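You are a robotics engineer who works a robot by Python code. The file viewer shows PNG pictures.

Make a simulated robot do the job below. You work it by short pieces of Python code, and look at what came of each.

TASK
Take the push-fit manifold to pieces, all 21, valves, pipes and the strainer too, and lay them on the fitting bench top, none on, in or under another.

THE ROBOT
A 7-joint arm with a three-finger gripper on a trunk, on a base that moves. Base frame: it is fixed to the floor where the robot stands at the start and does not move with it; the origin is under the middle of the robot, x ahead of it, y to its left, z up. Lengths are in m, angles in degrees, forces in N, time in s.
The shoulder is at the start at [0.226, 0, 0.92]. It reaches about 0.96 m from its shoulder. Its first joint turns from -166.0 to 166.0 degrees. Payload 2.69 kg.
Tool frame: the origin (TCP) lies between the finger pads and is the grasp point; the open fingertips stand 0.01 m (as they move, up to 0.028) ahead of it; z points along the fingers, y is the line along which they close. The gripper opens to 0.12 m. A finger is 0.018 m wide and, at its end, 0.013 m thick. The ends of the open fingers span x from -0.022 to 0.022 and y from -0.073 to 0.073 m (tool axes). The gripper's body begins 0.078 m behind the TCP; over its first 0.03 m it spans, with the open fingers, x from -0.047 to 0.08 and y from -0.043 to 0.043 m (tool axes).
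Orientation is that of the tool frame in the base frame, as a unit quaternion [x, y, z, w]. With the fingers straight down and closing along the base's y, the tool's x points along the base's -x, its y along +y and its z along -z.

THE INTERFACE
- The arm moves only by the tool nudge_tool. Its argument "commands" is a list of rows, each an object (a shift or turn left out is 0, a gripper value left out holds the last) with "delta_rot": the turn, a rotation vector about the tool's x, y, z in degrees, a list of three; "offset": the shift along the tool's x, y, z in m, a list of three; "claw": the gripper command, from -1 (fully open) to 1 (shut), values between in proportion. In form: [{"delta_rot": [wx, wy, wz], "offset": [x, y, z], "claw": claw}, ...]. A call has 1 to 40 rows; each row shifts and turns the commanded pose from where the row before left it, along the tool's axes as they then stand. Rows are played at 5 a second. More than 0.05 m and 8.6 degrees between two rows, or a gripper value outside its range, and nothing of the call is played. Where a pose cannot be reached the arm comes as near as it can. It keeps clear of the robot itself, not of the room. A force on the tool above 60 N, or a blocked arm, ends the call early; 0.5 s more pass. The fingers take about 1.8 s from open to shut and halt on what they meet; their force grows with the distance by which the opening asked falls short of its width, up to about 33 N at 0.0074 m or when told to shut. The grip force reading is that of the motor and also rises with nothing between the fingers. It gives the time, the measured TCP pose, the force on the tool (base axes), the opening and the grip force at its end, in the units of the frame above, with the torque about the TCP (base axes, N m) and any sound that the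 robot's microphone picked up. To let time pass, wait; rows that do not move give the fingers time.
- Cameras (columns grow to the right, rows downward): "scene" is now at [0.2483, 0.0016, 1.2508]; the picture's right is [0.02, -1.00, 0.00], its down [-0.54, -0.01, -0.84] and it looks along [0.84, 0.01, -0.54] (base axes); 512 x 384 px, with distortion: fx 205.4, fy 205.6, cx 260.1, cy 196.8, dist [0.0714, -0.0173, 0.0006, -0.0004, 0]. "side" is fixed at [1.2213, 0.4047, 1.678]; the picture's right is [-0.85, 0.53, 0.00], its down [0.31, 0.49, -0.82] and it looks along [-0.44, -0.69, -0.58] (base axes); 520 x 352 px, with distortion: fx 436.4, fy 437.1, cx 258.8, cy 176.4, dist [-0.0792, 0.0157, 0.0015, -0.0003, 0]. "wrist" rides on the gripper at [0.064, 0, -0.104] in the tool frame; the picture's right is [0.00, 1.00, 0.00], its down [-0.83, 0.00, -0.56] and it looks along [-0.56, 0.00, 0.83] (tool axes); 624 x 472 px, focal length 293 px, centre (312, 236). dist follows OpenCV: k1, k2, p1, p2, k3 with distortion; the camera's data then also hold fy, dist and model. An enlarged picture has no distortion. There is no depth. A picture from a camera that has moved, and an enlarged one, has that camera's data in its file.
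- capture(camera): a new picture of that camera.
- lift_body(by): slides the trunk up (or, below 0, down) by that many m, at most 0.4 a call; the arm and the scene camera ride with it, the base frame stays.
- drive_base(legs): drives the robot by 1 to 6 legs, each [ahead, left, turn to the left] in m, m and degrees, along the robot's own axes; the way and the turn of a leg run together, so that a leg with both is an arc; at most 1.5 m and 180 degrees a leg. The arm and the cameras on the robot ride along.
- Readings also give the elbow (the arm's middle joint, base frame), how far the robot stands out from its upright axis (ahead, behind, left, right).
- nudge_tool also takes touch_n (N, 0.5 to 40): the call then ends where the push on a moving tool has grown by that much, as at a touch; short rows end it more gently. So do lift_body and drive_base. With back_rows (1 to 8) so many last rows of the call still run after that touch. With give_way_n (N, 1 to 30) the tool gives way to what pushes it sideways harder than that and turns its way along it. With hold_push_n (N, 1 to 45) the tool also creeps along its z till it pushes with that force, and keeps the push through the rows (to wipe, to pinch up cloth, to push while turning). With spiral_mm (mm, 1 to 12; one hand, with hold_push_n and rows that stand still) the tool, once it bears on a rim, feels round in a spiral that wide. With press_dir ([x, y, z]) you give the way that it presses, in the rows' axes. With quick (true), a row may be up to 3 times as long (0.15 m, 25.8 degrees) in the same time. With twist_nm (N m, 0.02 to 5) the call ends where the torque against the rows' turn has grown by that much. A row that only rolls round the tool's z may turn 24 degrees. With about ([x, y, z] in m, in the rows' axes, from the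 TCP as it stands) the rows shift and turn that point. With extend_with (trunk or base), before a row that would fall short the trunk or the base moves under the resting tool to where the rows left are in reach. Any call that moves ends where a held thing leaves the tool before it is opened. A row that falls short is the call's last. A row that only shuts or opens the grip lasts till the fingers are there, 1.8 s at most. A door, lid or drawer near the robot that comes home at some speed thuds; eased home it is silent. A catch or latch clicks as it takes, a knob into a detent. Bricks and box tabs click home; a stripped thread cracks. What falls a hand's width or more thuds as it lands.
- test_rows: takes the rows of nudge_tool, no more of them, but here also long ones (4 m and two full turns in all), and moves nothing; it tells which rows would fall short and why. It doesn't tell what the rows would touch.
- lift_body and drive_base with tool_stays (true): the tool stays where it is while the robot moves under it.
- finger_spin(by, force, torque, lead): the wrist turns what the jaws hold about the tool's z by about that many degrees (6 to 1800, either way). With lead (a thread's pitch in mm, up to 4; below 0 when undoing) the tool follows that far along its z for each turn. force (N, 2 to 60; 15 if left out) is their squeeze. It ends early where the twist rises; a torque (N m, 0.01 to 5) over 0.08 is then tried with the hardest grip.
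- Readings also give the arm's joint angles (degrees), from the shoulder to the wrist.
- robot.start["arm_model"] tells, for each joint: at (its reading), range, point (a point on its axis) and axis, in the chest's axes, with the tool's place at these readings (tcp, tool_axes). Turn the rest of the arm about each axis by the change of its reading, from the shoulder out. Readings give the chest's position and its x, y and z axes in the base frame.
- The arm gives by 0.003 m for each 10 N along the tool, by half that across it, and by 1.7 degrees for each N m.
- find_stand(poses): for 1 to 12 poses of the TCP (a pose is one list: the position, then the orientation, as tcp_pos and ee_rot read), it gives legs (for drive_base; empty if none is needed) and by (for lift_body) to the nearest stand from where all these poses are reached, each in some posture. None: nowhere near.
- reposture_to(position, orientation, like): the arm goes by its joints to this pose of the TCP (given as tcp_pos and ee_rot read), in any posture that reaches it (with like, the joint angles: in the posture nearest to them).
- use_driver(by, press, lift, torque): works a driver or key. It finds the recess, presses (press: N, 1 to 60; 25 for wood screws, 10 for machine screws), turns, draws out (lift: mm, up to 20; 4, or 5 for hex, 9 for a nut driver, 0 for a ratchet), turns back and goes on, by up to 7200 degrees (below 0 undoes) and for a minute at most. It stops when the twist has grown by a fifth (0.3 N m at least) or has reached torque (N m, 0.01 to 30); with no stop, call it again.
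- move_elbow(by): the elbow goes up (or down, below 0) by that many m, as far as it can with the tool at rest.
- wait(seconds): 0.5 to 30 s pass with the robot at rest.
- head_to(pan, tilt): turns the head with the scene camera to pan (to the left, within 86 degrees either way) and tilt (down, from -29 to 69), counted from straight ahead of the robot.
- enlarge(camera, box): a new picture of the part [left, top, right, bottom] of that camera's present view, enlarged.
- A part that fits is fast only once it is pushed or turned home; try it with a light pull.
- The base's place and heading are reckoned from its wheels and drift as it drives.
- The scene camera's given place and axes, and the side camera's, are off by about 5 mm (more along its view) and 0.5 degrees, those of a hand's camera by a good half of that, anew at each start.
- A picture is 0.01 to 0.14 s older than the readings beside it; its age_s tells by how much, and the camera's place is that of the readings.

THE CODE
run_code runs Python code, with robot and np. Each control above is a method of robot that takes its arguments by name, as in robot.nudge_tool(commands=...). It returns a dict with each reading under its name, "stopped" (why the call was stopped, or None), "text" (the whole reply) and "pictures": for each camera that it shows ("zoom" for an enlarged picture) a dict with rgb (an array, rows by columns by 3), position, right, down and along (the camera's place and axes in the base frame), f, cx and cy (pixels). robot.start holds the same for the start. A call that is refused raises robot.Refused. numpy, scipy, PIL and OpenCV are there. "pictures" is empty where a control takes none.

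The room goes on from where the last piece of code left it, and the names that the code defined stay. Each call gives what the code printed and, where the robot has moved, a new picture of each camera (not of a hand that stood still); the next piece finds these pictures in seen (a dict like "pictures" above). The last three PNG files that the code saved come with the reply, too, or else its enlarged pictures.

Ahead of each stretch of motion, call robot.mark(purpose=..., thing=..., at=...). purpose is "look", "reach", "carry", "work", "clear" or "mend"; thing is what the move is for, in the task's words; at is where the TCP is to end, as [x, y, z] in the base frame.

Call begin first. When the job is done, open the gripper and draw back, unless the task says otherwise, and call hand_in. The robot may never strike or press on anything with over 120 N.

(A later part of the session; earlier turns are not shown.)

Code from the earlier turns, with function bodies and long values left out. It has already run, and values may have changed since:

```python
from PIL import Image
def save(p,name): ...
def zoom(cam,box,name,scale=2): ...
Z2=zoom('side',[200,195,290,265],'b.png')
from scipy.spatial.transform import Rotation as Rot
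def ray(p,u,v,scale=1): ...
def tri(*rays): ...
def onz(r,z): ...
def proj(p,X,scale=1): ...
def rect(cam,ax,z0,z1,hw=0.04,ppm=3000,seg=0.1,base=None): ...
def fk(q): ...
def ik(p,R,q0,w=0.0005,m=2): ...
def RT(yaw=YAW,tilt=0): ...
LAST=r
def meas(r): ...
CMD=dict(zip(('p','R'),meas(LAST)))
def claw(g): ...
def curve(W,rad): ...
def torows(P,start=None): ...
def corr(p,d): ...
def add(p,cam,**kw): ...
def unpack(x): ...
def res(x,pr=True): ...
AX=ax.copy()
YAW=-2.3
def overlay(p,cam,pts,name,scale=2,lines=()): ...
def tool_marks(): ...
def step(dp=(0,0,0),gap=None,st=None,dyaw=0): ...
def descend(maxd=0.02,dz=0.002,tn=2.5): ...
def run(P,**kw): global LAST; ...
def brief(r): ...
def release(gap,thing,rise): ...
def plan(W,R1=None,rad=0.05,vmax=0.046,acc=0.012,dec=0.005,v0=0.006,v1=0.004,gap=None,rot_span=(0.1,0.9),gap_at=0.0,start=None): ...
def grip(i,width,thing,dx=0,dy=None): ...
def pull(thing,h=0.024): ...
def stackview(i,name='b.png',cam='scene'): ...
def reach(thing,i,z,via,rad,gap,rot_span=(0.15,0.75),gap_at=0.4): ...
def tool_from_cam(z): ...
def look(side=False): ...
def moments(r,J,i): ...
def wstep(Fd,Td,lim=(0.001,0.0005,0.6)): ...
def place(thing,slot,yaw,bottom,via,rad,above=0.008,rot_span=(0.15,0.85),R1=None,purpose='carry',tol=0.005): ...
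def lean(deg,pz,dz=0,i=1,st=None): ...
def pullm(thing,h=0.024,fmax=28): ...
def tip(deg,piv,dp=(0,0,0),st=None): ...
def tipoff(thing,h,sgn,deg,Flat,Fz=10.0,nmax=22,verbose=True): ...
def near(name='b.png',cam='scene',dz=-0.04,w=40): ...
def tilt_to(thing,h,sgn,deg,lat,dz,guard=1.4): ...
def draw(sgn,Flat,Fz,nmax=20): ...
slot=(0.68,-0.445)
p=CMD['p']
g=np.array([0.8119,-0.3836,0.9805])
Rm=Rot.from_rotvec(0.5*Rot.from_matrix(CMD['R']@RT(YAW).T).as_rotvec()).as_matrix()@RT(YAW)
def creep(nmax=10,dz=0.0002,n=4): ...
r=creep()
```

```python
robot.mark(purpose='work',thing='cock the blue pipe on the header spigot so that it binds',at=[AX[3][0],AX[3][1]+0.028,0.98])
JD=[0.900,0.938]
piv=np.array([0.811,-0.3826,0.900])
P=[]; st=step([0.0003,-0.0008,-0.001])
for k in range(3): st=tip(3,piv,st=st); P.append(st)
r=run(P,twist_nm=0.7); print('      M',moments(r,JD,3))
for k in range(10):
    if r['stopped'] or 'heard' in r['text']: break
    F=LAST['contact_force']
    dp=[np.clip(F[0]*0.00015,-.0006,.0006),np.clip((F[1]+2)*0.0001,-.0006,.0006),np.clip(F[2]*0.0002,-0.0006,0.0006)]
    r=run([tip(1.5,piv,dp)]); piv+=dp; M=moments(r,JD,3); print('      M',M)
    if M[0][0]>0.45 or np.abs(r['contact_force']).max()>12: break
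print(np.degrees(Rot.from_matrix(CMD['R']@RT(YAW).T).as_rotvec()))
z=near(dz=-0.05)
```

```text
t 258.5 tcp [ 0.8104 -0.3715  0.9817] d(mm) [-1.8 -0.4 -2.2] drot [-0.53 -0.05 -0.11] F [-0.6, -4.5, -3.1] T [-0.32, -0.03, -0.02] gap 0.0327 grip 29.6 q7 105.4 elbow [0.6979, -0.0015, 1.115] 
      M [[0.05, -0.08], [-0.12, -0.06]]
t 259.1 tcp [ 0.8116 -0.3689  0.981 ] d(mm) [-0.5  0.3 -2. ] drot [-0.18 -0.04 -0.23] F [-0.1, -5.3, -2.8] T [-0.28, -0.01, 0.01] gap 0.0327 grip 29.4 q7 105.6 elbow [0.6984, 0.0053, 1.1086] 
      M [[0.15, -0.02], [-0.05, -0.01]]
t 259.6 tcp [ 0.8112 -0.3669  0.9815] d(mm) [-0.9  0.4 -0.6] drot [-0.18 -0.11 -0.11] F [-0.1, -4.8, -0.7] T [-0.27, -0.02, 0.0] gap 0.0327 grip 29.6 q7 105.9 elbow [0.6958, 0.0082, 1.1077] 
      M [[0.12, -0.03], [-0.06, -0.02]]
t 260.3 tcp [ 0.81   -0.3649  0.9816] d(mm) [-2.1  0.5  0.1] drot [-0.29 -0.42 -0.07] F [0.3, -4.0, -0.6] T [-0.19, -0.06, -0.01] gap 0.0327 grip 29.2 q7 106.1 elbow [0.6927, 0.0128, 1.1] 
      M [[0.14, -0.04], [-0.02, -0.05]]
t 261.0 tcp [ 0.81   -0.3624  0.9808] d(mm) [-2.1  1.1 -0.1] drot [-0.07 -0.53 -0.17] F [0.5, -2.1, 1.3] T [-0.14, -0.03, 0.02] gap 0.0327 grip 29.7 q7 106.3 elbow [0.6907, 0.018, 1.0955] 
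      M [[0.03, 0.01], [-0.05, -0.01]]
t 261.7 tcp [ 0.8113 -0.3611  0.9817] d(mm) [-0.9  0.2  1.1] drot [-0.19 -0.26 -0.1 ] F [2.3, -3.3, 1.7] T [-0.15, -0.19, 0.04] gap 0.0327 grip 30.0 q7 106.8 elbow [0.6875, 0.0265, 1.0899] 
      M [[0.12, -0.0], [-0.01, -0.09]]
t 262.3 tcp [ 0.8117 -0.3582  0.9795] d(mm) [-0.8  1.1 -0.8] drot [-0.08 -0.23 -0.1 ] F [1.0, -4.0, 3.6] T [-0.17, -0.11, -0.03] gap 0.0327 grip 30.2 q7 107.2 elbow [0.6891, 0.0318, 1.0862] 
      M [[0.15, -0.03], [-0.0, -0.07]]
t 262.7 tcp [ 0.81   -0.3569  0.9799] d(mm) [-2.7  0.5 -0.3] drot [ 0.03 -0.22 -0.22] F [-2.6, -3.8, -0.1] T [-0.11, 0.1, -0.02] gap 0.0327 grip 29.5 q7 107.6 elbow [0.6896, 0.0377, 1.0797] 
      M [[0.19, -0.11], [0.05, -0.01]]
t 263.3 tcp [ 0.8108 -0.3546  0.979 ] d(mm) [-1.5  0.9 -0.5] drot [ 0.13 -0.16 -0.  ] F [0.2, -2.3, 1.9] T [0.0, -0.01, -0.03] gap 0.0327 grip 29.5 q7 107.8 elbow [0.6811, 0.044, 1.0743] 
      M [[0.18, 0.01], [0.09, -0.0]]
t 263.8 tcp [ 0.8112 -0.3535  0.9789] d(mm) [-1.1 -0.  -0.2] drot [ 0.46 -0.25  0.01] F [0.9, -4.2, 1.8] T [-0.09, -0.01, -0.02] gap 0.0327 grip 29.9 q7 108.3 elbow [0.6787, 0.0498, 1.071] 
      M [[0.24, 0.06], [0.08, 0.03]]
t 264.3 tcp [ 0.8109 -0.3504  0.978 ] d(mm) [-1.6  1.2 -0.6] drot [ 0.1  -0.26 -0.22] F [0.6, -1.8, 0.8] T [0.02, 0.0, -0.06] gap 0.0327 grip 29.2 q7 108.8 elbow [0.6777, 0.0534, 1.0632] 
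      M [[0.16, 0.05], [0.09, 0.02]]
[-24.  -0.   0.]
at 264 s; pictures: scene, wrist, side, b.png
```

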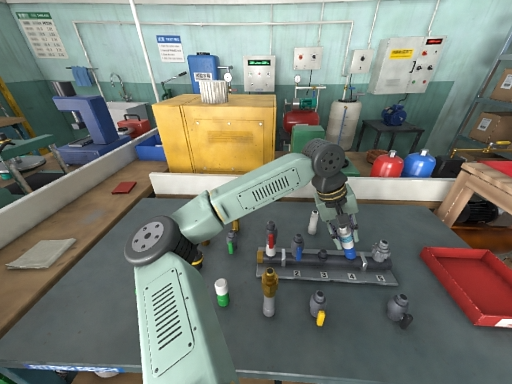

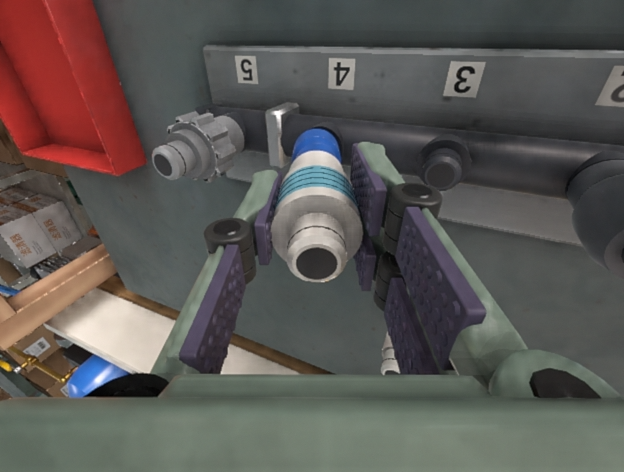

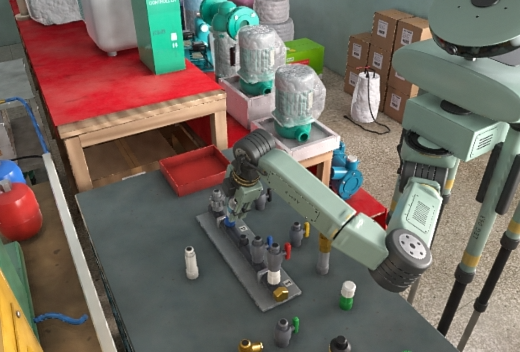

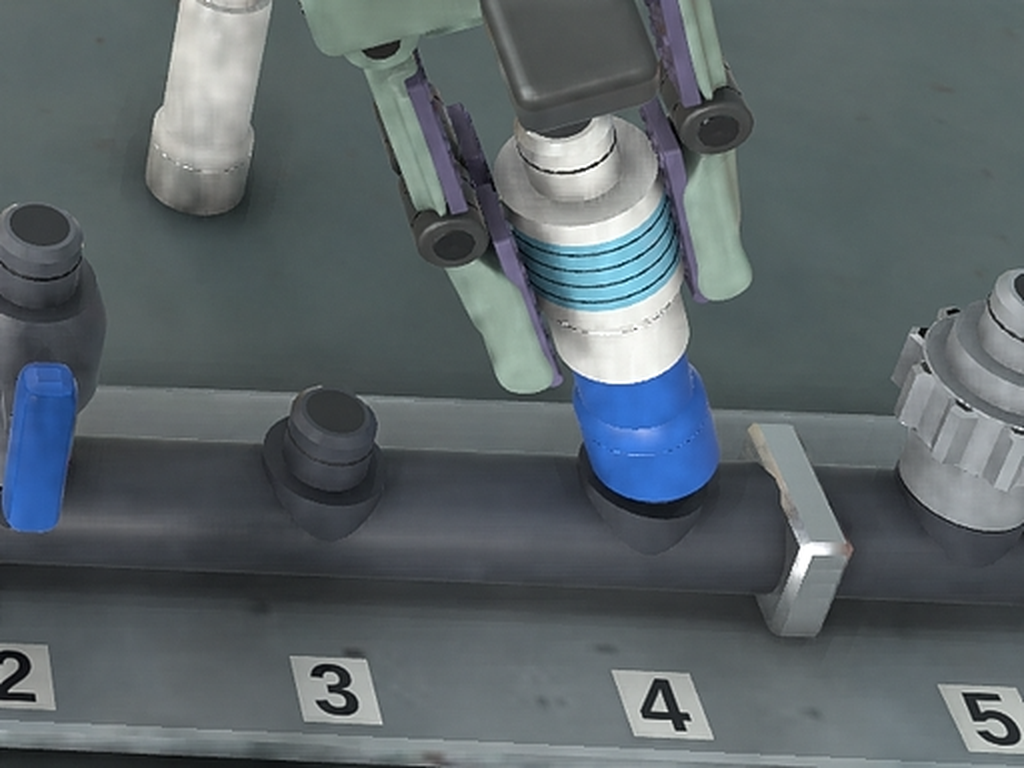

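```python
robot.mark(purpose='work',thing='draw the flow meter off the wedged blue pipe',at=list(CMD['p']+[0,0.005,0.005]))
def toolF(r):
    p,R=meas(r); F=np.array(r['contact_force']); T=np.array(r['torque']); return R.T@F,R.T@T
p_start=meas(LAST)[0].copy()
for k in range(12):
    Ft,Tt=toolF(LAST); R=CMD['R']
    lat=np.clip((Ft[1]+11)*0.00025,-0.0006,0.0012); ax_=0.0 if k<2 else 0.0008
    r=run([step(R[:,1]*lat-R[:,2]*ax_+[np.clip(LAST['contact_force'][0]*0.0001,-.0004,.0004),0,0])]); Ft,Tt=toolF(r)
    moved=-(meas(r)[0]-p_start)@R[:,2]
    print('      toolF',np.round(Ft,1),'toolT',np.round(Tt,2),'moved mm',round(moved*1e3,1))
    if 'heard' in r['text'] or r['stopped'] or moved>0.003 or abs(Tt[0])>1.3: break
z=near(dz=-0.05)
```

```text
t 264.8 tcp [ 0.8106 -0.3495  0.9785] d(mm) [-2.   1.   0.4] drot [-0.24 -0.48 -0.18] F [0.2, -4.2, 5.2] T [-0.23, -0.03, 0.0] gap 0.0327 grip 29.0 q7 108.9 elbow [0.6764, 0.0591, 1.0629] 
      toolF [-0.5 -5.9 -3. ] toolT [ 0.23 -0.04  0.01] moved mm 0.8
t 265.2 tcp [ 0.8106 -0.3491  0.9786] d(mm) [-2.   0.3  1. ] drot [-0.38 -0.48 -0.18] F [0.3, -6.1, 4.2] T [-0.44, -0.08, -0.03] gap 0.0327 grip 30.1 q7 109.0 elbow [0.6746, 0.0555, 1.0627] 
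      toolF [-0.6 -7.3 -1.3] toolT [ 0.44 -0.08  0.06] moved mm 1.1
t 265.6 tcp [ 0.811  -0.3488  0.9781] d(mm) [-1.7 -0.5  0.1] drot [-0.86 -0.58 -0.16] F [1.5, -7.0, 4.5] T [-0.56, -0.07, -0.02] gap 0.0327 grip 29.8 q7 109.1 elbow [0.6748, 0.0593, 1.0613] 
      toolF [-1.9 -8.2 -1.1] toolT [ 0.56 -0.08  0.04] moved mm 0.7
t 266.0 tcp [ 0.8109 -0.3483  0.9781] d(mm) [-2.  -1.  -0.3] drot [-1.08 -0.47 -0.18] F [1.6, -9.6, 1.1] T [-0.64, -0.09, 0.0] gap 0.0327 grip 29.7 q7 109.2 elbow [0.6733, 0.0565, 1.0573] 
      toolF [-2.  -9.1  3.1] toolT [ 0.64 -0.11  0.03] moved mm 0.9
t 266.4 tcp [ 0.8093 -0.3486  0.9793] d(mm) [-3.8 -2.1  0.3] drot [-1.08 -0.49 -0.3 ] F [-0.5, -9.6, 1.3] T [-0.7, 0.02, -0.03] gap 0.0327 grip 29.4 q7 109.4 elbow [0.675, 0.0575, 1.0578] 
      toolF [ 0.1 -9.3  2.9] toolT [ 0.7  -0.    0.01] moved mm 1.9
t 266.8 tcp [ 0.8111 -0.3483  0.9776] d(mm) [-1.9 -2.5 -1.9] drot [-1.07 -0.35 -0.21] F [-1.6, -9.2, 2.0] T [-0.75, 0.08, -0.03] gap 0.0327 grip 29.1 q7 109.5 elbow [0.675, 0.0575, 1.0578] 
      toolF [ 1.2 -9.2  2.1] toolT [ 0.75  0.05 -0.01] moved mm 0.5
t 267.1 tcp [ 0.8112 -0.348   0.9777] d(mm) [-1.7 -2.9 -2.4] drot [-1.18 -0.26 -0.34] F [-1.0, -10.8, -0.1] T [-0.76, 0.05, -0.06] gap 0.0327 grip 29.5 q7 109.6 elbow [0.6727, 0.0593, 1.0595] 
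      toolF [ 0.5 -9.8  4.7] toolT [0.76 0.03 0.03] moved mm 0.7
t 267.6 tcp [ 0.8116 -0.3449  0.9807] d(mm) [-1.2 -0.4  0. ] drot [-0.96 -0.24 -0.23] F [-2.0, -5.7, 4.8] T [-0.66, 0.13, -0.05] gap 0.0327 grip 28.7 q7 109.6 elbow [0.6728, 0.0631, 1.0592] 
      toolF [ 1.7 -7.3 -2. ] toolT [ 0.67  0.11 -0.01] moved mm 4.7
at 268 s; pictures: scene, wrist, side, b.png
```

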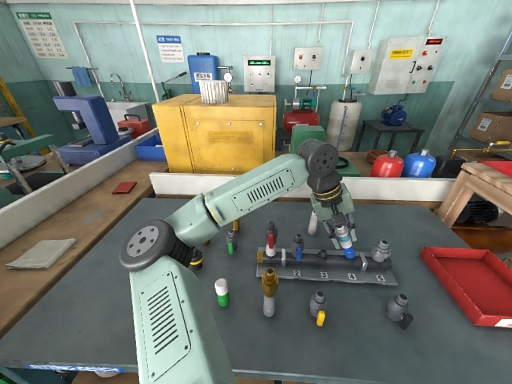

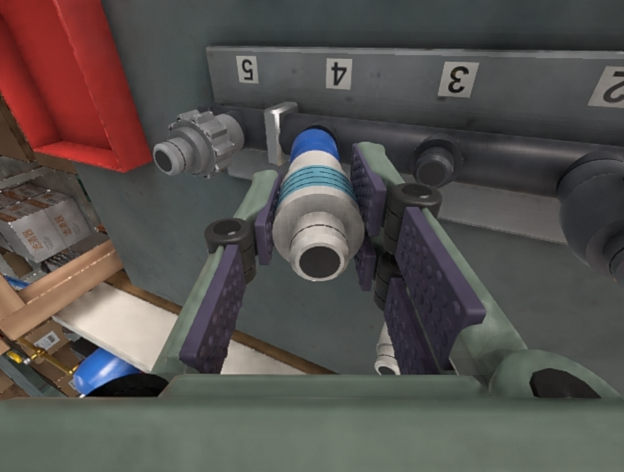

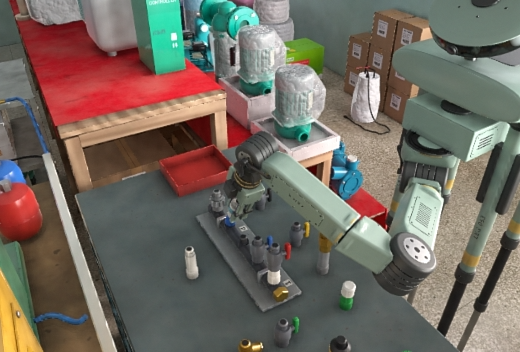

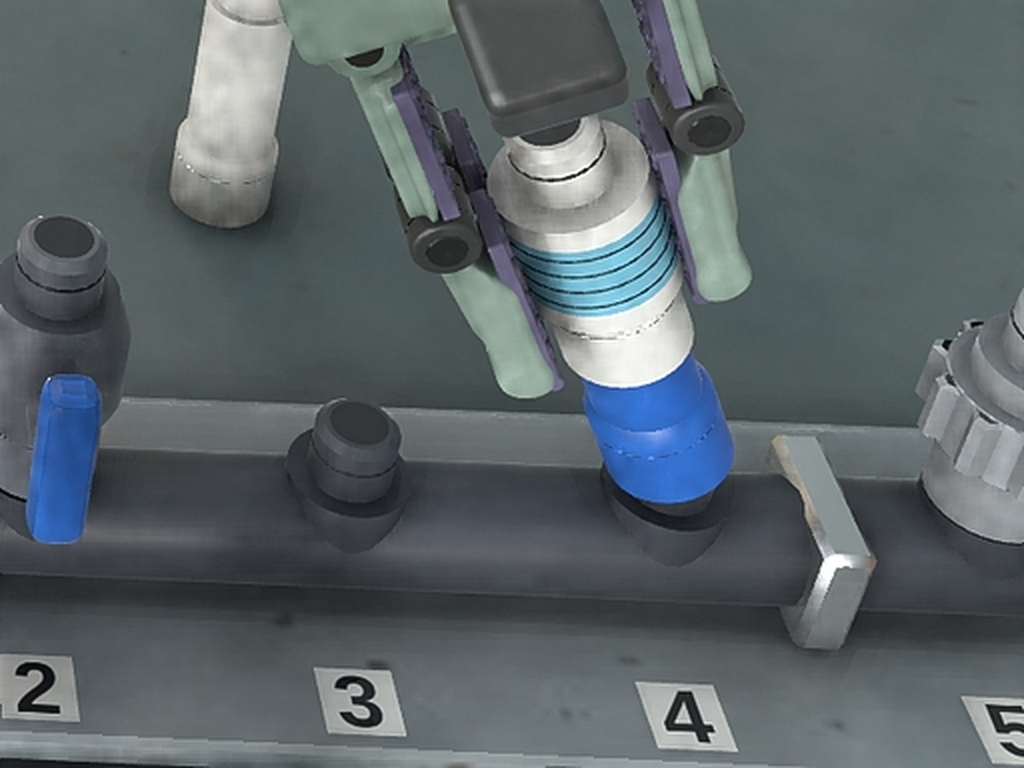

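```python
robot.mark(purpose='mend',thing='straighten the blue pipe and push it home on the header',at=[*AX[3],0.979])
print(CMD['p'])
R=CMD['R']; st=step(-R[:,1]*0.0035+R[:,2]*0.0015); P=[st]
piv=np.array([0.812,-0.3826,0.900])
for k in range(5): st=tip(-24/5,piv,st=st); P.append(st)
print(st['p'])
tgt=np.array([0.8120,-0.3825,0.9785]); p0=st['p'].copy()
for k in range(4): P.append(dict(p=p0+(tgt-p0)*(k+1)/4,R=RT(YAW),claw=st['claw']))
r=run(P,touch_n=16)
z=near(dz=-0.05)
```

```text
[ 0.8128 -0.3445  0.9807]
[ 0.8127 -0.3841  0.9877]
t 270.3 tcp [ 0.8108 -0.3821  0.9782] d(mm) [-1.2  0.4 -0.3] drot [-0.35 -0.34  0.24] F [1.4, -2.7, 6.5] T [-0.15, -0.1, 0.04] gap 0.0327 grip 29.0 q7 103.7 elbow [0.7054, -0.0432, 1.1384]
at 270 s; pictures: scene, wrist, side, b.png
```

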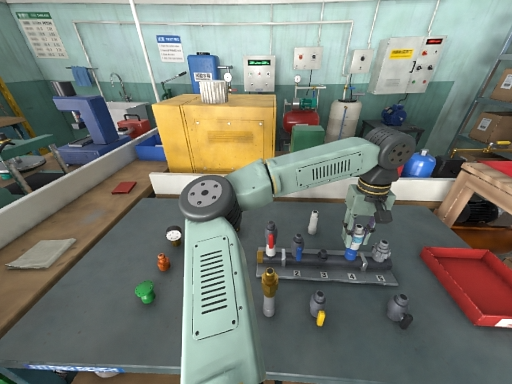

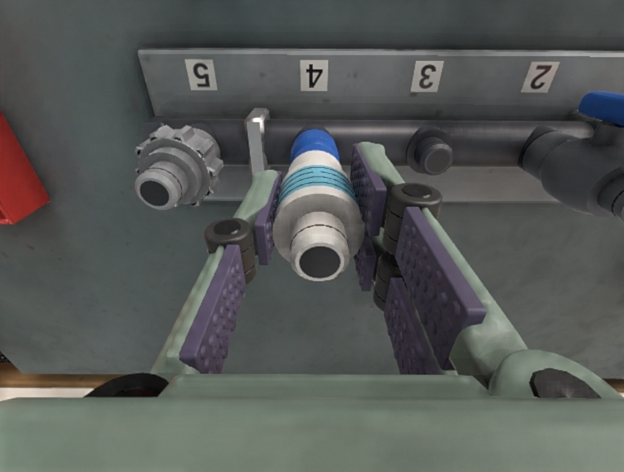

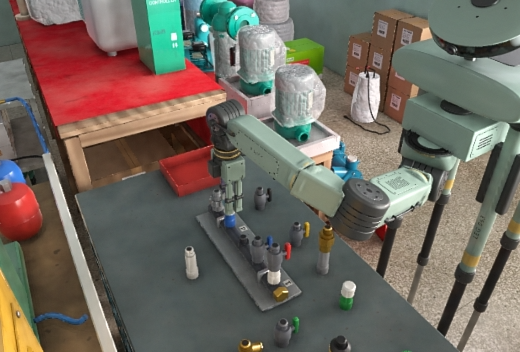

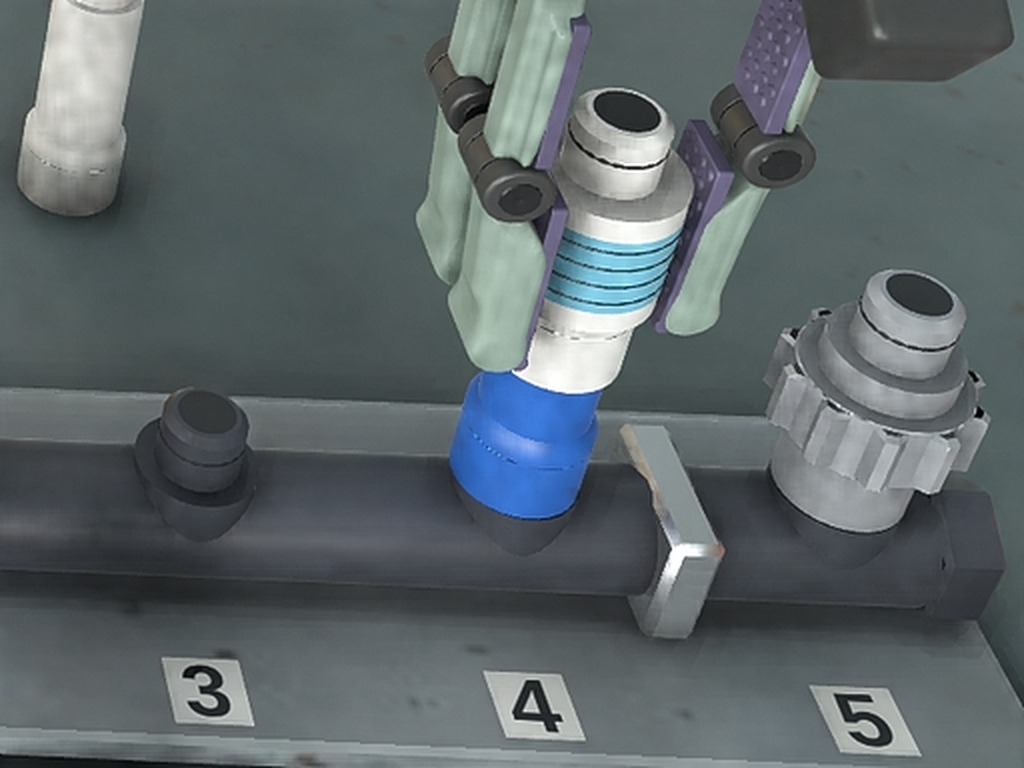

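```python
for k in range(3):
    F=LAST['contact_force']
    r=run([step([np.clip(F[0]*0.0003,-.0008,.0008),np.clip(F[1]*0.0004,-.001,.001),np.clip((F[2]-6)*0.0002,-.0006,.0006)])])
    if 'snap' in r['text']: break
```

```text
t 270.8 tcp [ 0.8111 -0.3824  0.9781] d(mm) [-1.3  1.1 -0.5] drot [-0.12 -0.23  0.12] F [0.5, -2.1, 4.9] T [-0.09, 0.0, 0.0] gap 0.0327 grip 28.8 q7 103.7 elbow [0.702, -0.0423, 1.1366] 
t 271.2 tcp [ 0.8115 -0.3832  0.9788] d(mm) [-1.1  1.1  0.4] drot [0.12 0.11 0.24] F [-1.8, -1.7, 3.4] T [-0.04, 0.15, -0.02] gap 0.0327 grip 29.5 q7 104.0 elbow [0.7067, -0.0473, 1.138] 
t 271.5 tcp [ 0.8114 -0.3833  0.9787] d(mm) [-0.6  1.7  0.8] drot [ 0.11 -0.    0.24] F [-0.9, -1.3, 6.0] T [-0.01, 0.06, -0.02] gap 0.0327 grip 29.7 q7 103.9 elbow [0.7067, -0.0473, 1.138]
at 272 s; pictures: scene, wrist, side
```

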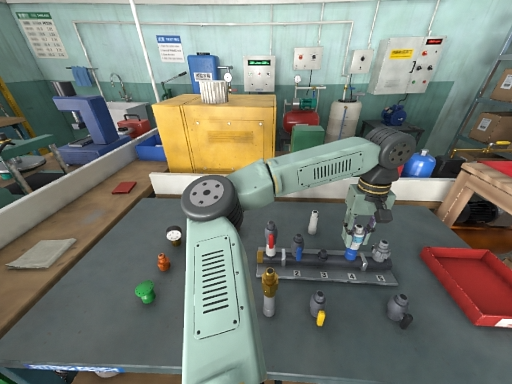

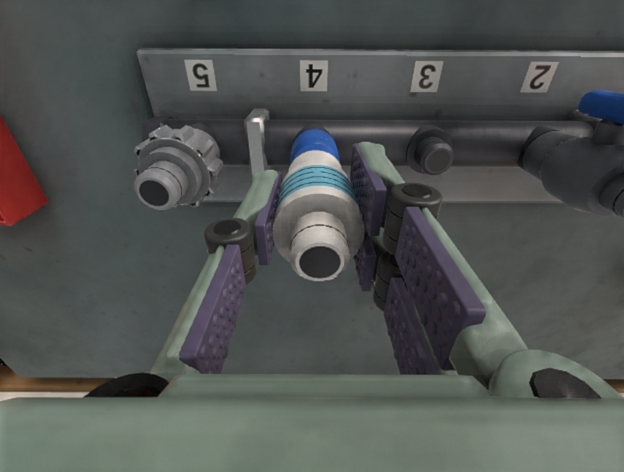

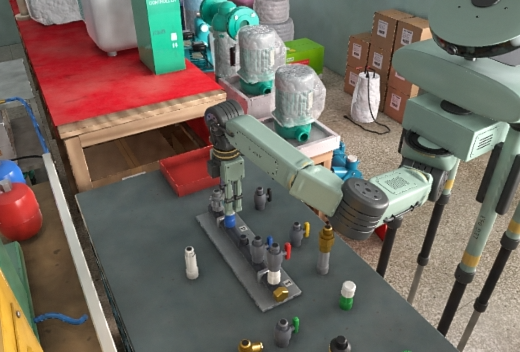

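```python
Zn=robot.enlarge(camera='side',box=[200,195,290,265])['pictures']['zoom']
a=Z2['rgb'][60:200,130:240]; b=Zn['rgb'][60:200,130:240]
g=np.stack([a.mean(2),b.mean(2),b.mean(2)],2).astype(np.uint8)
Image.fromarray(np.hstack([a,b,g])).resize((1650,700),Image.LANCZOS).save('a.png')
z=zoom('scene',[335,240,371,268],'b.png')
print(robot.wait(seconds=0.5)['text'])
```

```text
time_s: 272.0
tcp_pos: [0.8113, -0.3833, 0.9787]
ee_rot: [0.018, 1.0, 0.001, 0.002]
contact_force: [-1.0, -1.4, 5.7]
mean force: [-0.36, -1.39, 4.88]
torque: [-0.03, 0.08, 0.01]
finger_gap: 0.0327
grip_force: 29.5
joint angles: [-21.4, 105.6, 77.0, 96.4, 72.8, 100.8, 103.9]
elbow: [0.7067, -0.0473, 1.138]
trunk travel left (down, up): [-0.609, 0.004]
robot x, y, heading: [0.1465, -0.1422, 0.3]
stands out: [0.71, 0.306, 0.306, 0.306]
chest position: [0.2732, -0.1413, 1.0325]
chest axes: [[1.0, 0.0035, 0.0004], [-0.0035, 1.0, -0.0001], [-0.0004, 0.0001, 1.0]]
head pan, tilt: [1.0, 32.6]
at 272 s; pictures: scene, wrist, side, a.png, b.png
```

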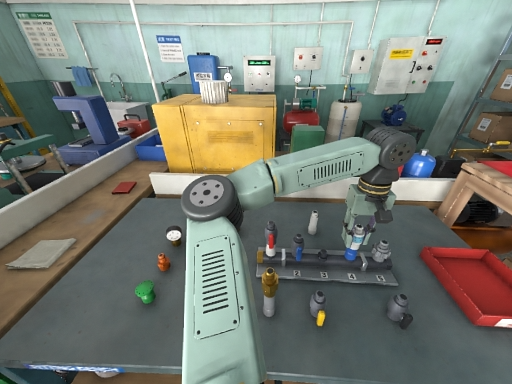

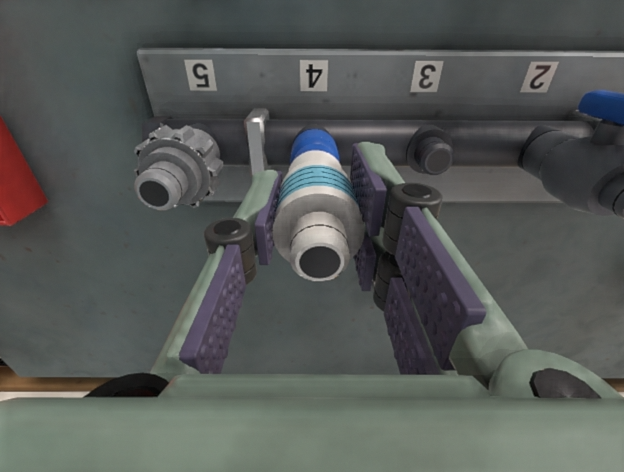

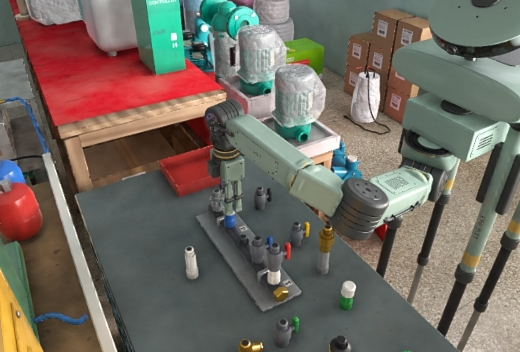

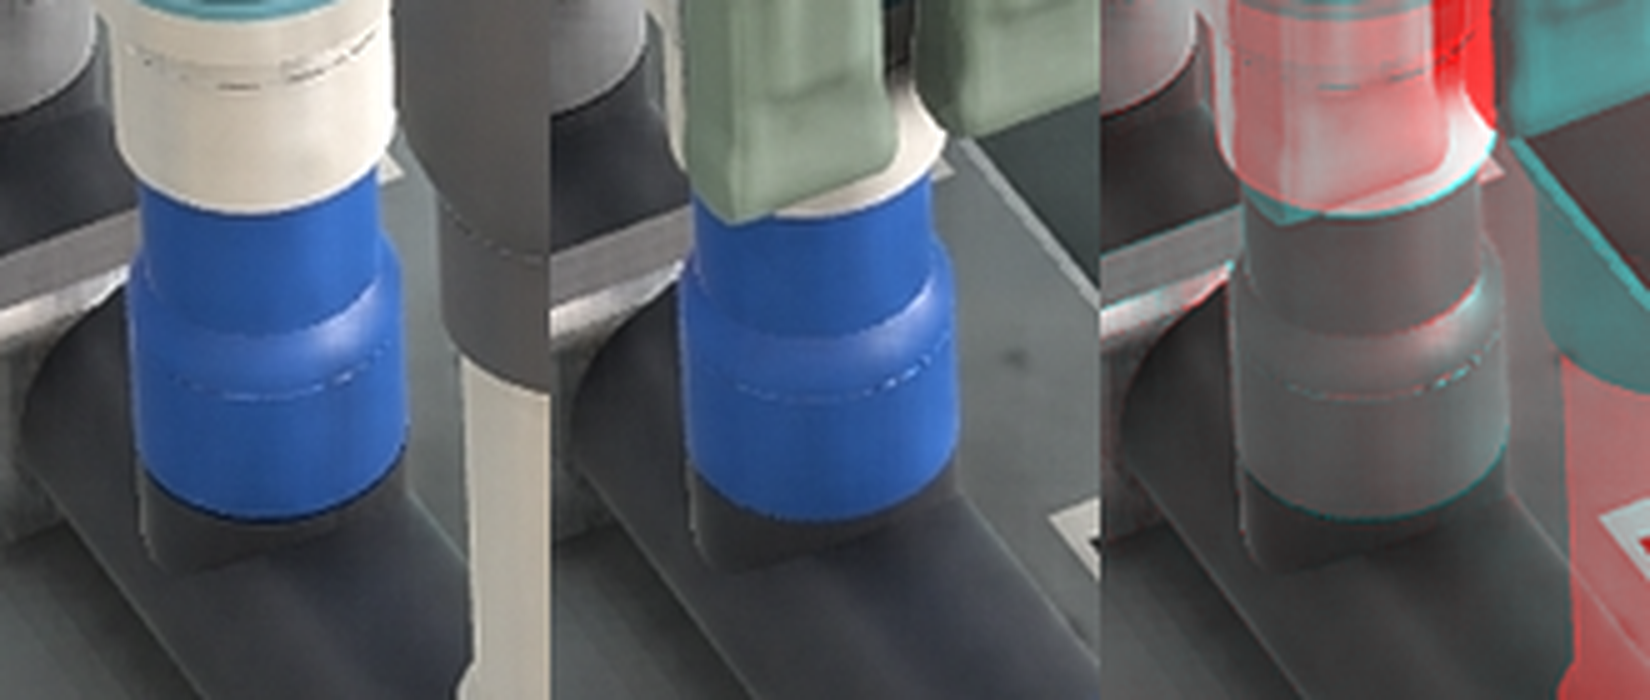

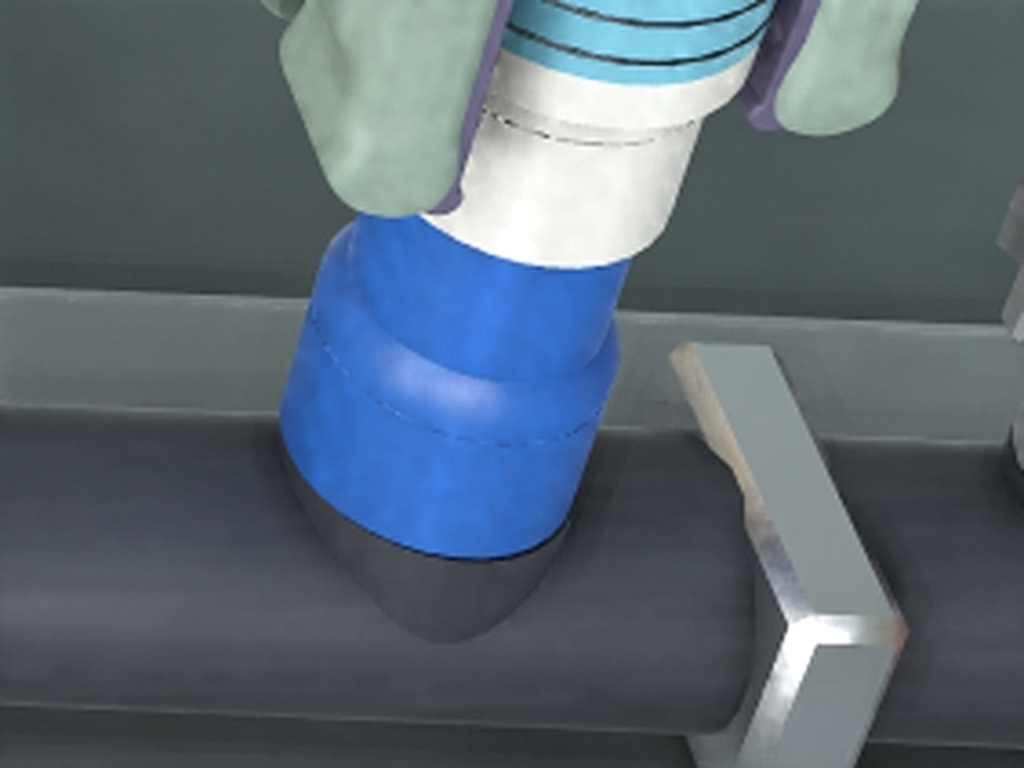

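```python
r=run([step([0,0,0.0032])]); r=robot.wait(seconds=0.5); LAST=r; brief(r)
```

```text
t 272.6 tcp [ 0.8109 -0.3821  0.9802] d(mm) [-1.1  2.9 -0.9] drot [ 0.11 -0.23  0.24] F [-1.2, -1.0, -0.2] T [-0.05, -0.01, 0.0] gap 0.0327 grip 28.8 q7 103.9 elbow [0.7078, -0.0468, 1.1352] 
t 273.1 tcp [ 0.8109 -0.3821  0.9805] d(mm) [-1.1  2.9 -0.6] drot [ 0.11 -0.23  0.24] F [-0.3, -0.8, -0.4] T [-0.02, 0.03, -0.03] gap 0.0327 grip 29.3 q7 103.9 elbow [0.7078, -0.0468, 1.1352] 
    ['mean force: [-0.54, -0.05, -0.62]']
at 273 s; pictures: scene, wrist, side
```

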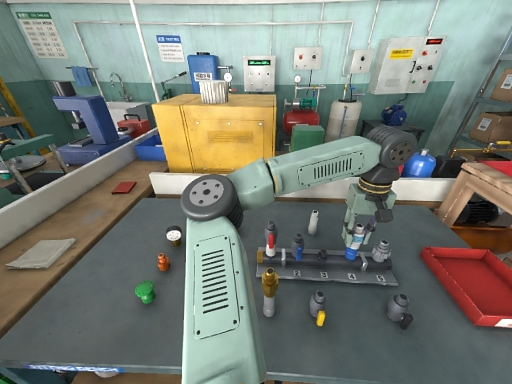

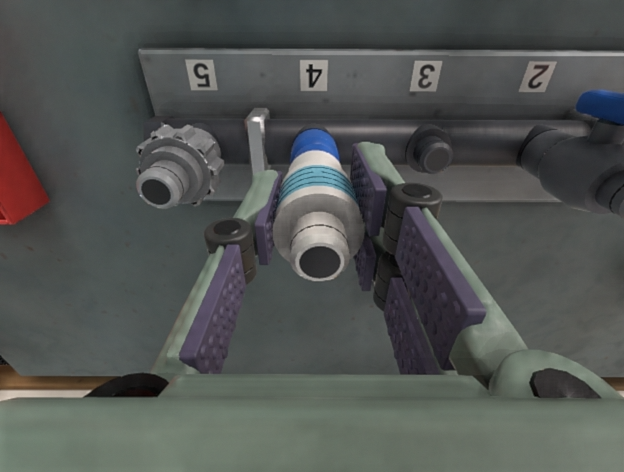

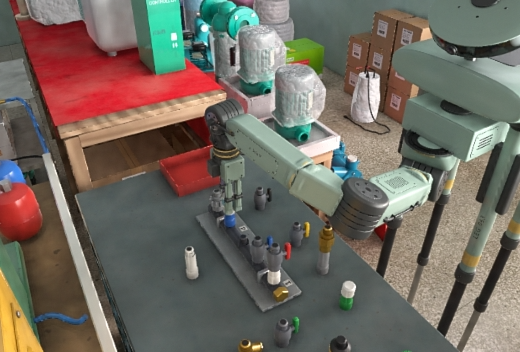

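```python
r=run([step([0.0003,-0.0002,-0.002]),step([0.0003,-0.0002,-0.004])])
for k in range(3):
    if 'snap' in r['text'] or r['contact_force'][2]>14: break
    r=run([step([0,0,-0.001])])
```

```text
t 273.8 tcp [ 0.812  -0.3841  0.978 ] d(mm) [-0.3  1.1  0.9] drot [ 0.34 -0.12  0.12] F [0.1, 0.3, 6.8] T [0.06, 0.01, 0.0] gap 0.0327 grip 29.3 q7 103.8 elbow [0.7069, -0.0481, 1.1385] 
t 274.2 tcp [ 0.812  -0.3841  0.978 ] d(mm) [-0.3  1.1  1.9] drot [ 0.34 -0.24  0.12] F [0.1, 0.5, 6.5] T [0.16, 0.07, 0.0] gap 0.0327 grip 29.2 q7 103.8 elbow [0.707, -0.0475, 1.1376] 
t 274.5 tcp [ 0.812  -0.3843  0.978 ] d(mm) [-0.3  0.9  2.9] drot [ 0.45 -0.24  0.24] F [0.0, 2.6, 9.1] T [0.18, 0.07, -0.04] gap 0.0327 grip 29.3 q7 103.8 elbow [0.7059, -0.0457, 1.1377] 
t 275.0 tcp [ 0.8119 -0.3844  0.978 ] d(mm) [-0.4  0.8  3.9] drot [ 0.57 -0.24  0.24] F [0.2, 1.1, 13.7] T [0.19, 0.07, -0.06] gap 0.0327 grip 28.5 q7 103.8 elbow [0.7054, -0.0492, 1.1391]
at 275 s; pictures: scene, wrist, side
```

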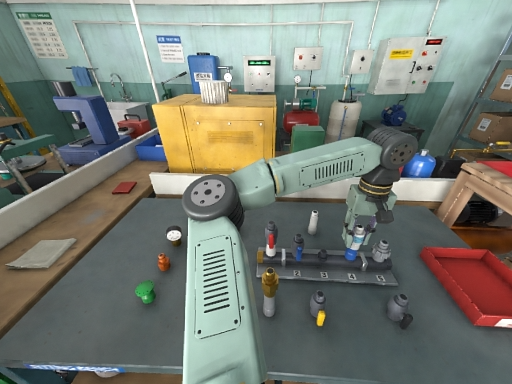

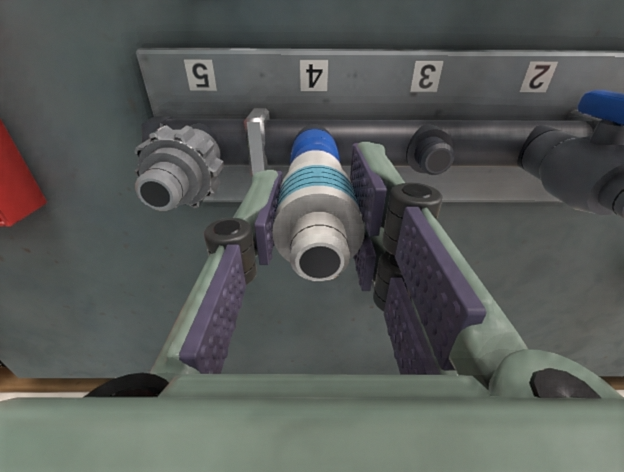

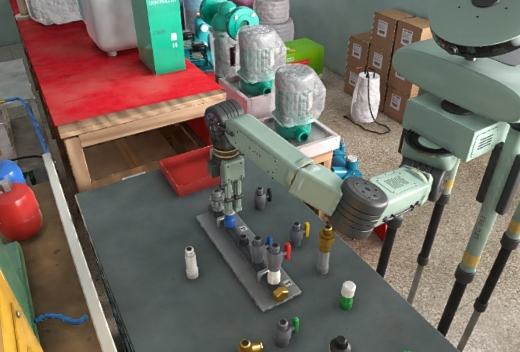

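```python
robot.mark(purpose='mend',thing='lift the blue pipe off the spigot and enter it afresh',at=[*AX[3],0.978])
c=np.array([0.8123,-0.3848])
P=[dict(p=np.r_[c,z],R=RT(YAW),claw=CMD['claw']) for z in(0.980,0.988,0.996,1.0,1.0,0.997,0.993,0.989,0.985,0.982,0.9795,0.978,0.977)]
r=run(P)
z=zoom('scene',[335,235,377,268],'b.png')
```

```text
t 277.8 tcp [ 0.8115 -0.3843  0.978 ] d(mm) [-0.8  0.5  1. ] drot [ 0.11 -0.23  0.24] F [0.2, 0.2, 7.3] T [0.06, 0.0, 0.02] gap 0.0327 grip 29.4 q7 103.7 elbow [0.7052, -0.0453, 1.1351]
at 278 s; pictures: scene, wrist, side, b.png
```

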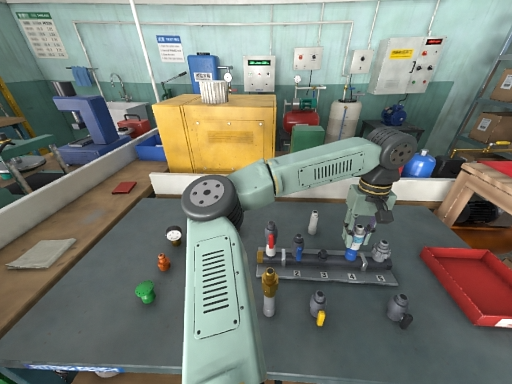

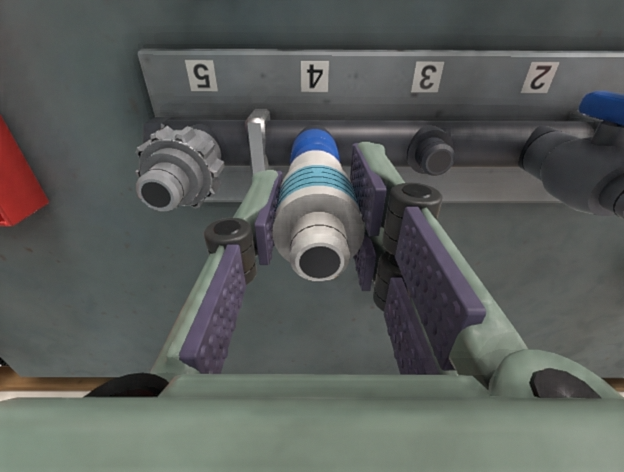

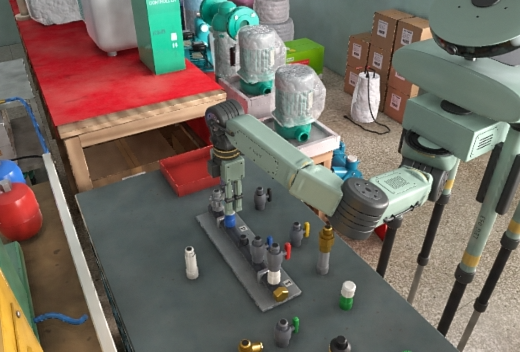

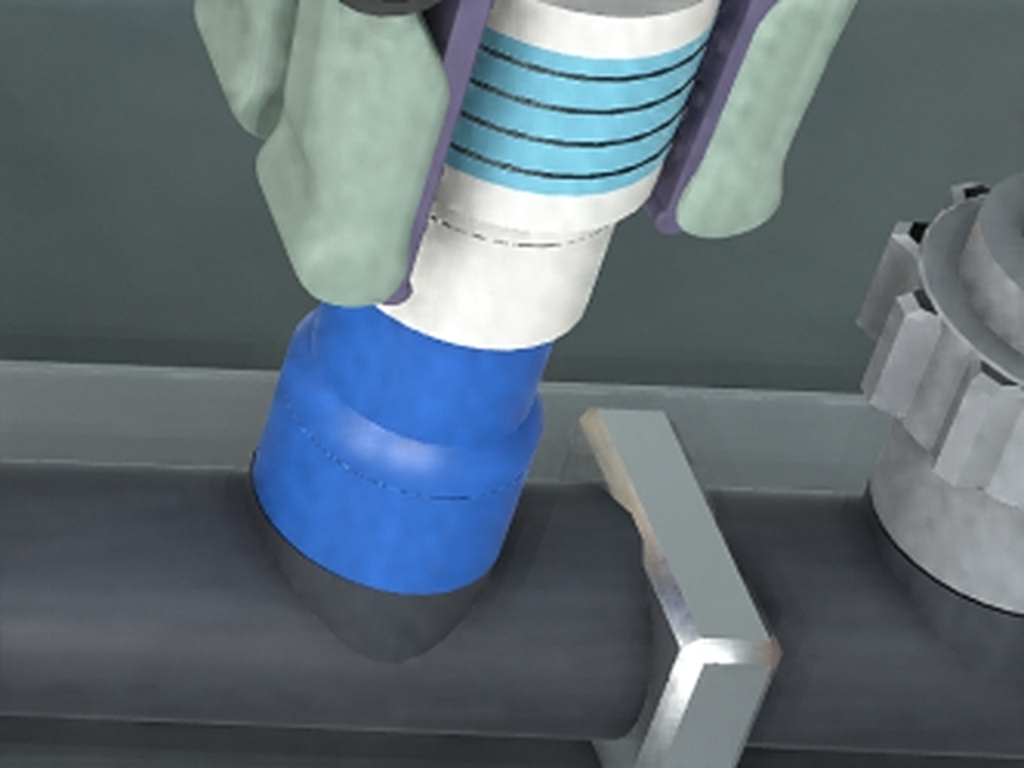

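```python
Zn=robot.enlarge(camera='side',box=[200,195,290,265])['pictures']['zoom']
a=Z2['rgb'][60:200,130:240]; b=Zn['rgb'][60:200,130:240]
g=np.stack([a.mean(2),b.mean(2),b.mean(2)],2).astype(np.uint8)
Image.fromarray(np.hstack([a,b,g])).resize((1650,700),Image.LANCZOS).save('a.png')
def bluemask(im):
    im=im.astype(float); return np.clip((im[...,2]-im[...,0]-25)/40,0,1)
def edges(im,rows,c0,c1):
    m=bluemask(im); out=[]
    for y in rows:
        w=m[y,c0:c1]; out.append((round(float((w*np.arange(c0,c1)).sum()/w.sum()),2),round(float(w.sum()),1)))
    return out
print(Z2['f'],np.linalg.norm(np.r_[AX[3],0.9]-Z2['position']))
print(edges(Z2['rgb'],[108,112,135,140,145],140,225)); print(edges(Zn['rgb'],[108,112,135,140,145],140,225))
w=zoom('wrist',[275,105,355,165],'b.png')
```

```text
2195.1 1.180084911850512
[(183.3, 50.2), (183.21, 53.5), (183.59, 55.0), (183.85, 54.8), (184.05, 54.5)]
[(184.02, 50.2), (184.03, 53.4), (184.1, 55.3), (184.32, 55.0), (184.42, 54.6)]
at 278 s; pictures: a.png, b.png
```

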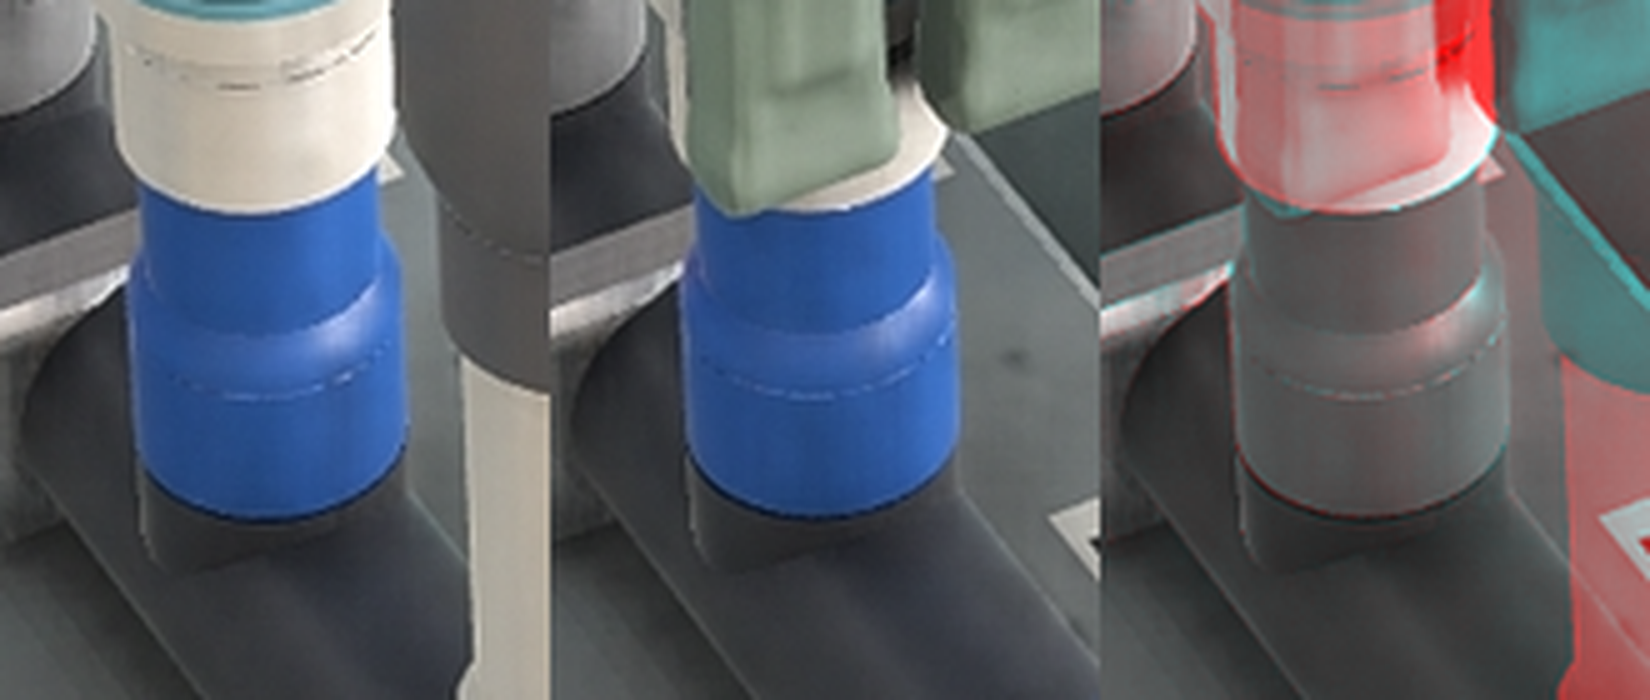

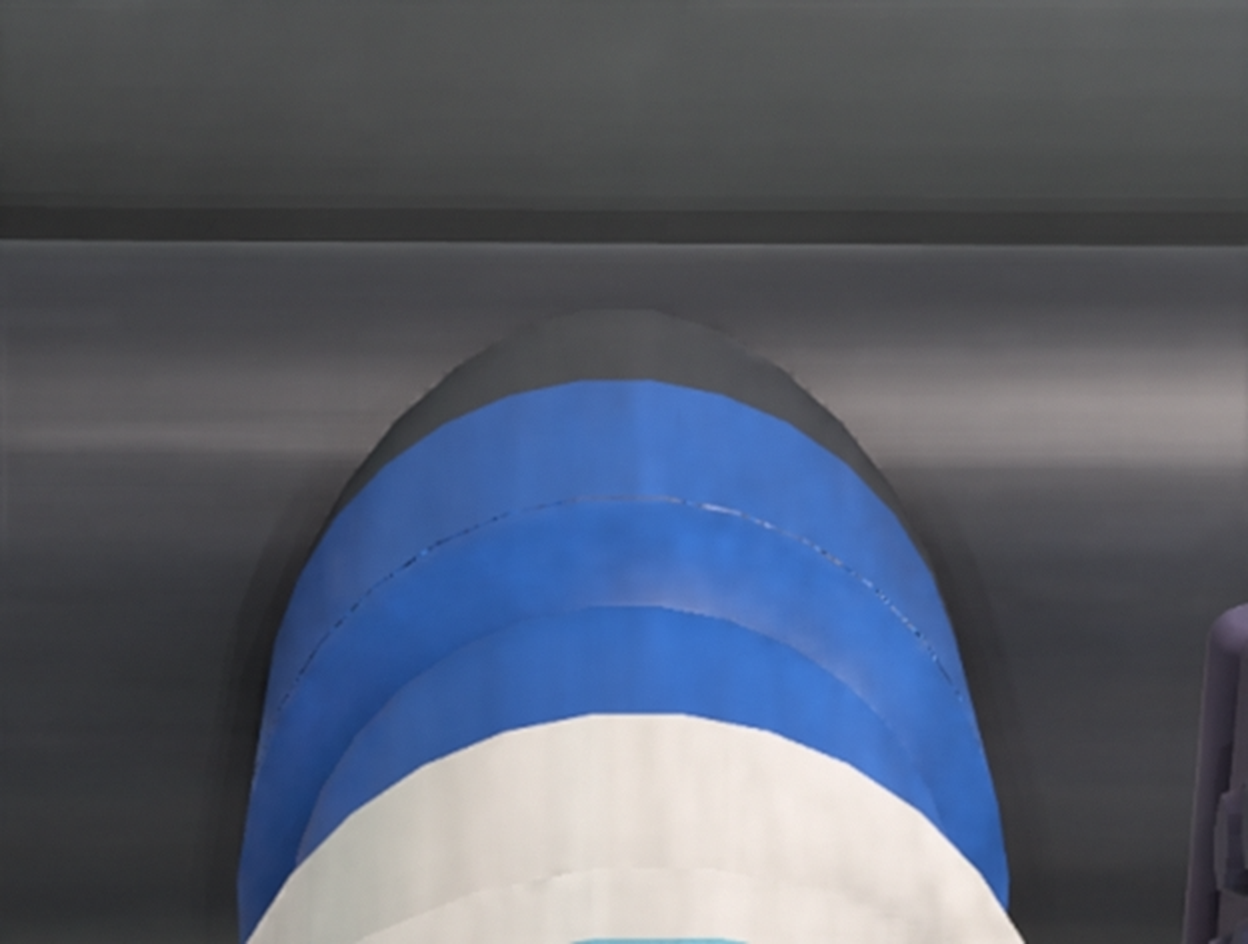

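```python
robot.mark(purpose='work',thing='pull the flow meter off its joint',at=[*AX[3],0.985])
a=step([0,0,0.002]); b=step([0,0,0.0042]); r=run([a,b,b,b,b])
```

```text
t 278.9 tcp [ 0.8106 -0.383   0.9805] d(mm) [-1.7  1.8 -0.7] drot [-0.   -0.11  0.24] F [0.2, -0.9, -0.5] T [-0.01, 0.0, 0.01] gap 0.0327 grip 29.1 q7 103.9 elbow [0.7064, -0.0446, 1.1384] 
    ['mean force: [0.02, -0.7, -0.63]']
at 279 s; pictures: scene, wrist, side
```

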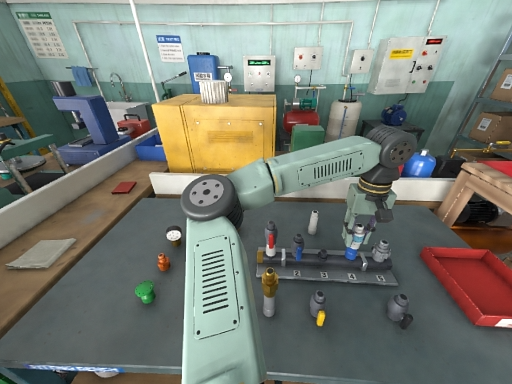

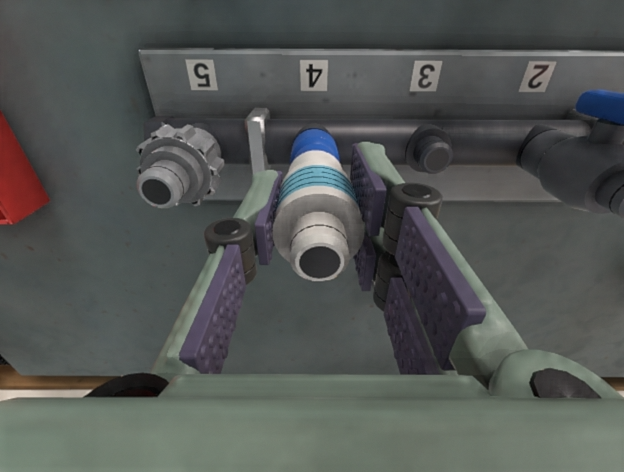

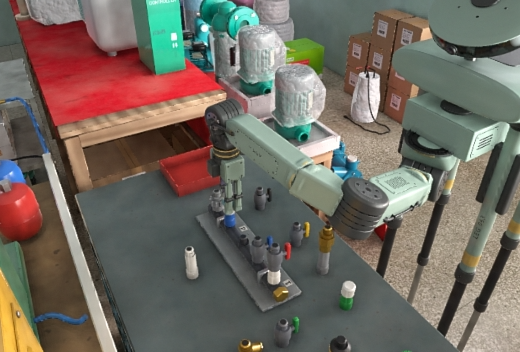

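```python
robot.mark(purpose='mend',thing='press the blue pipe home on the header',at=[*AX[3],0.978])
rows=[dict(offset=[0,0,0],delta_rot=[0,0,0],claw=CMD['claw'])]*6
r=robot.nudge_tool(commands=rows,hold_push_n=22,spiral_mm=1.5); LAST=r; print(r['text'])
```

```text
time_s: 295.9
tcp_pos: [0.8115, -0.3833, 0.9793]
ee_rot: [0.024, 1.0, 0.005, -0.001]
contact_force: [-1.1, -0.3, 6.0]
mean force: [0.16, -1.26, 7.44]
torque: [-0.03, 0.06, -0.03]
finger_gap: 0.0327
grip_force: 29.0
joint angles: [-21.0, 105.6, 77.0, 95.9, 72.8, 101.3, 104.6]
elbow: [0.7077, -0.0486, 1.1364]
joints allow a turn about the tool's z of: [70.0, -280.0]
the tool went since the first touch: [0.0007, -0.0005, -0.0001]
trunk travel left (down, up): [-0.609, 0.004]
robot x, y, heading: [0.1465, -0.1421, 0.3]
stands out: [0.711, 0.306, 0.306, 0.306]
chest position: [0.2737, -0.141, 1.033]
chest axes: [[1.0, 0.0035, 0.0006], [-0.0035, 1.0, -0.0001], [-0.0006, 0.0001, 1.0]]
head pan, tilt: [1.0, 32.6]
at 296 s; pictures: scene, wrist, side
```

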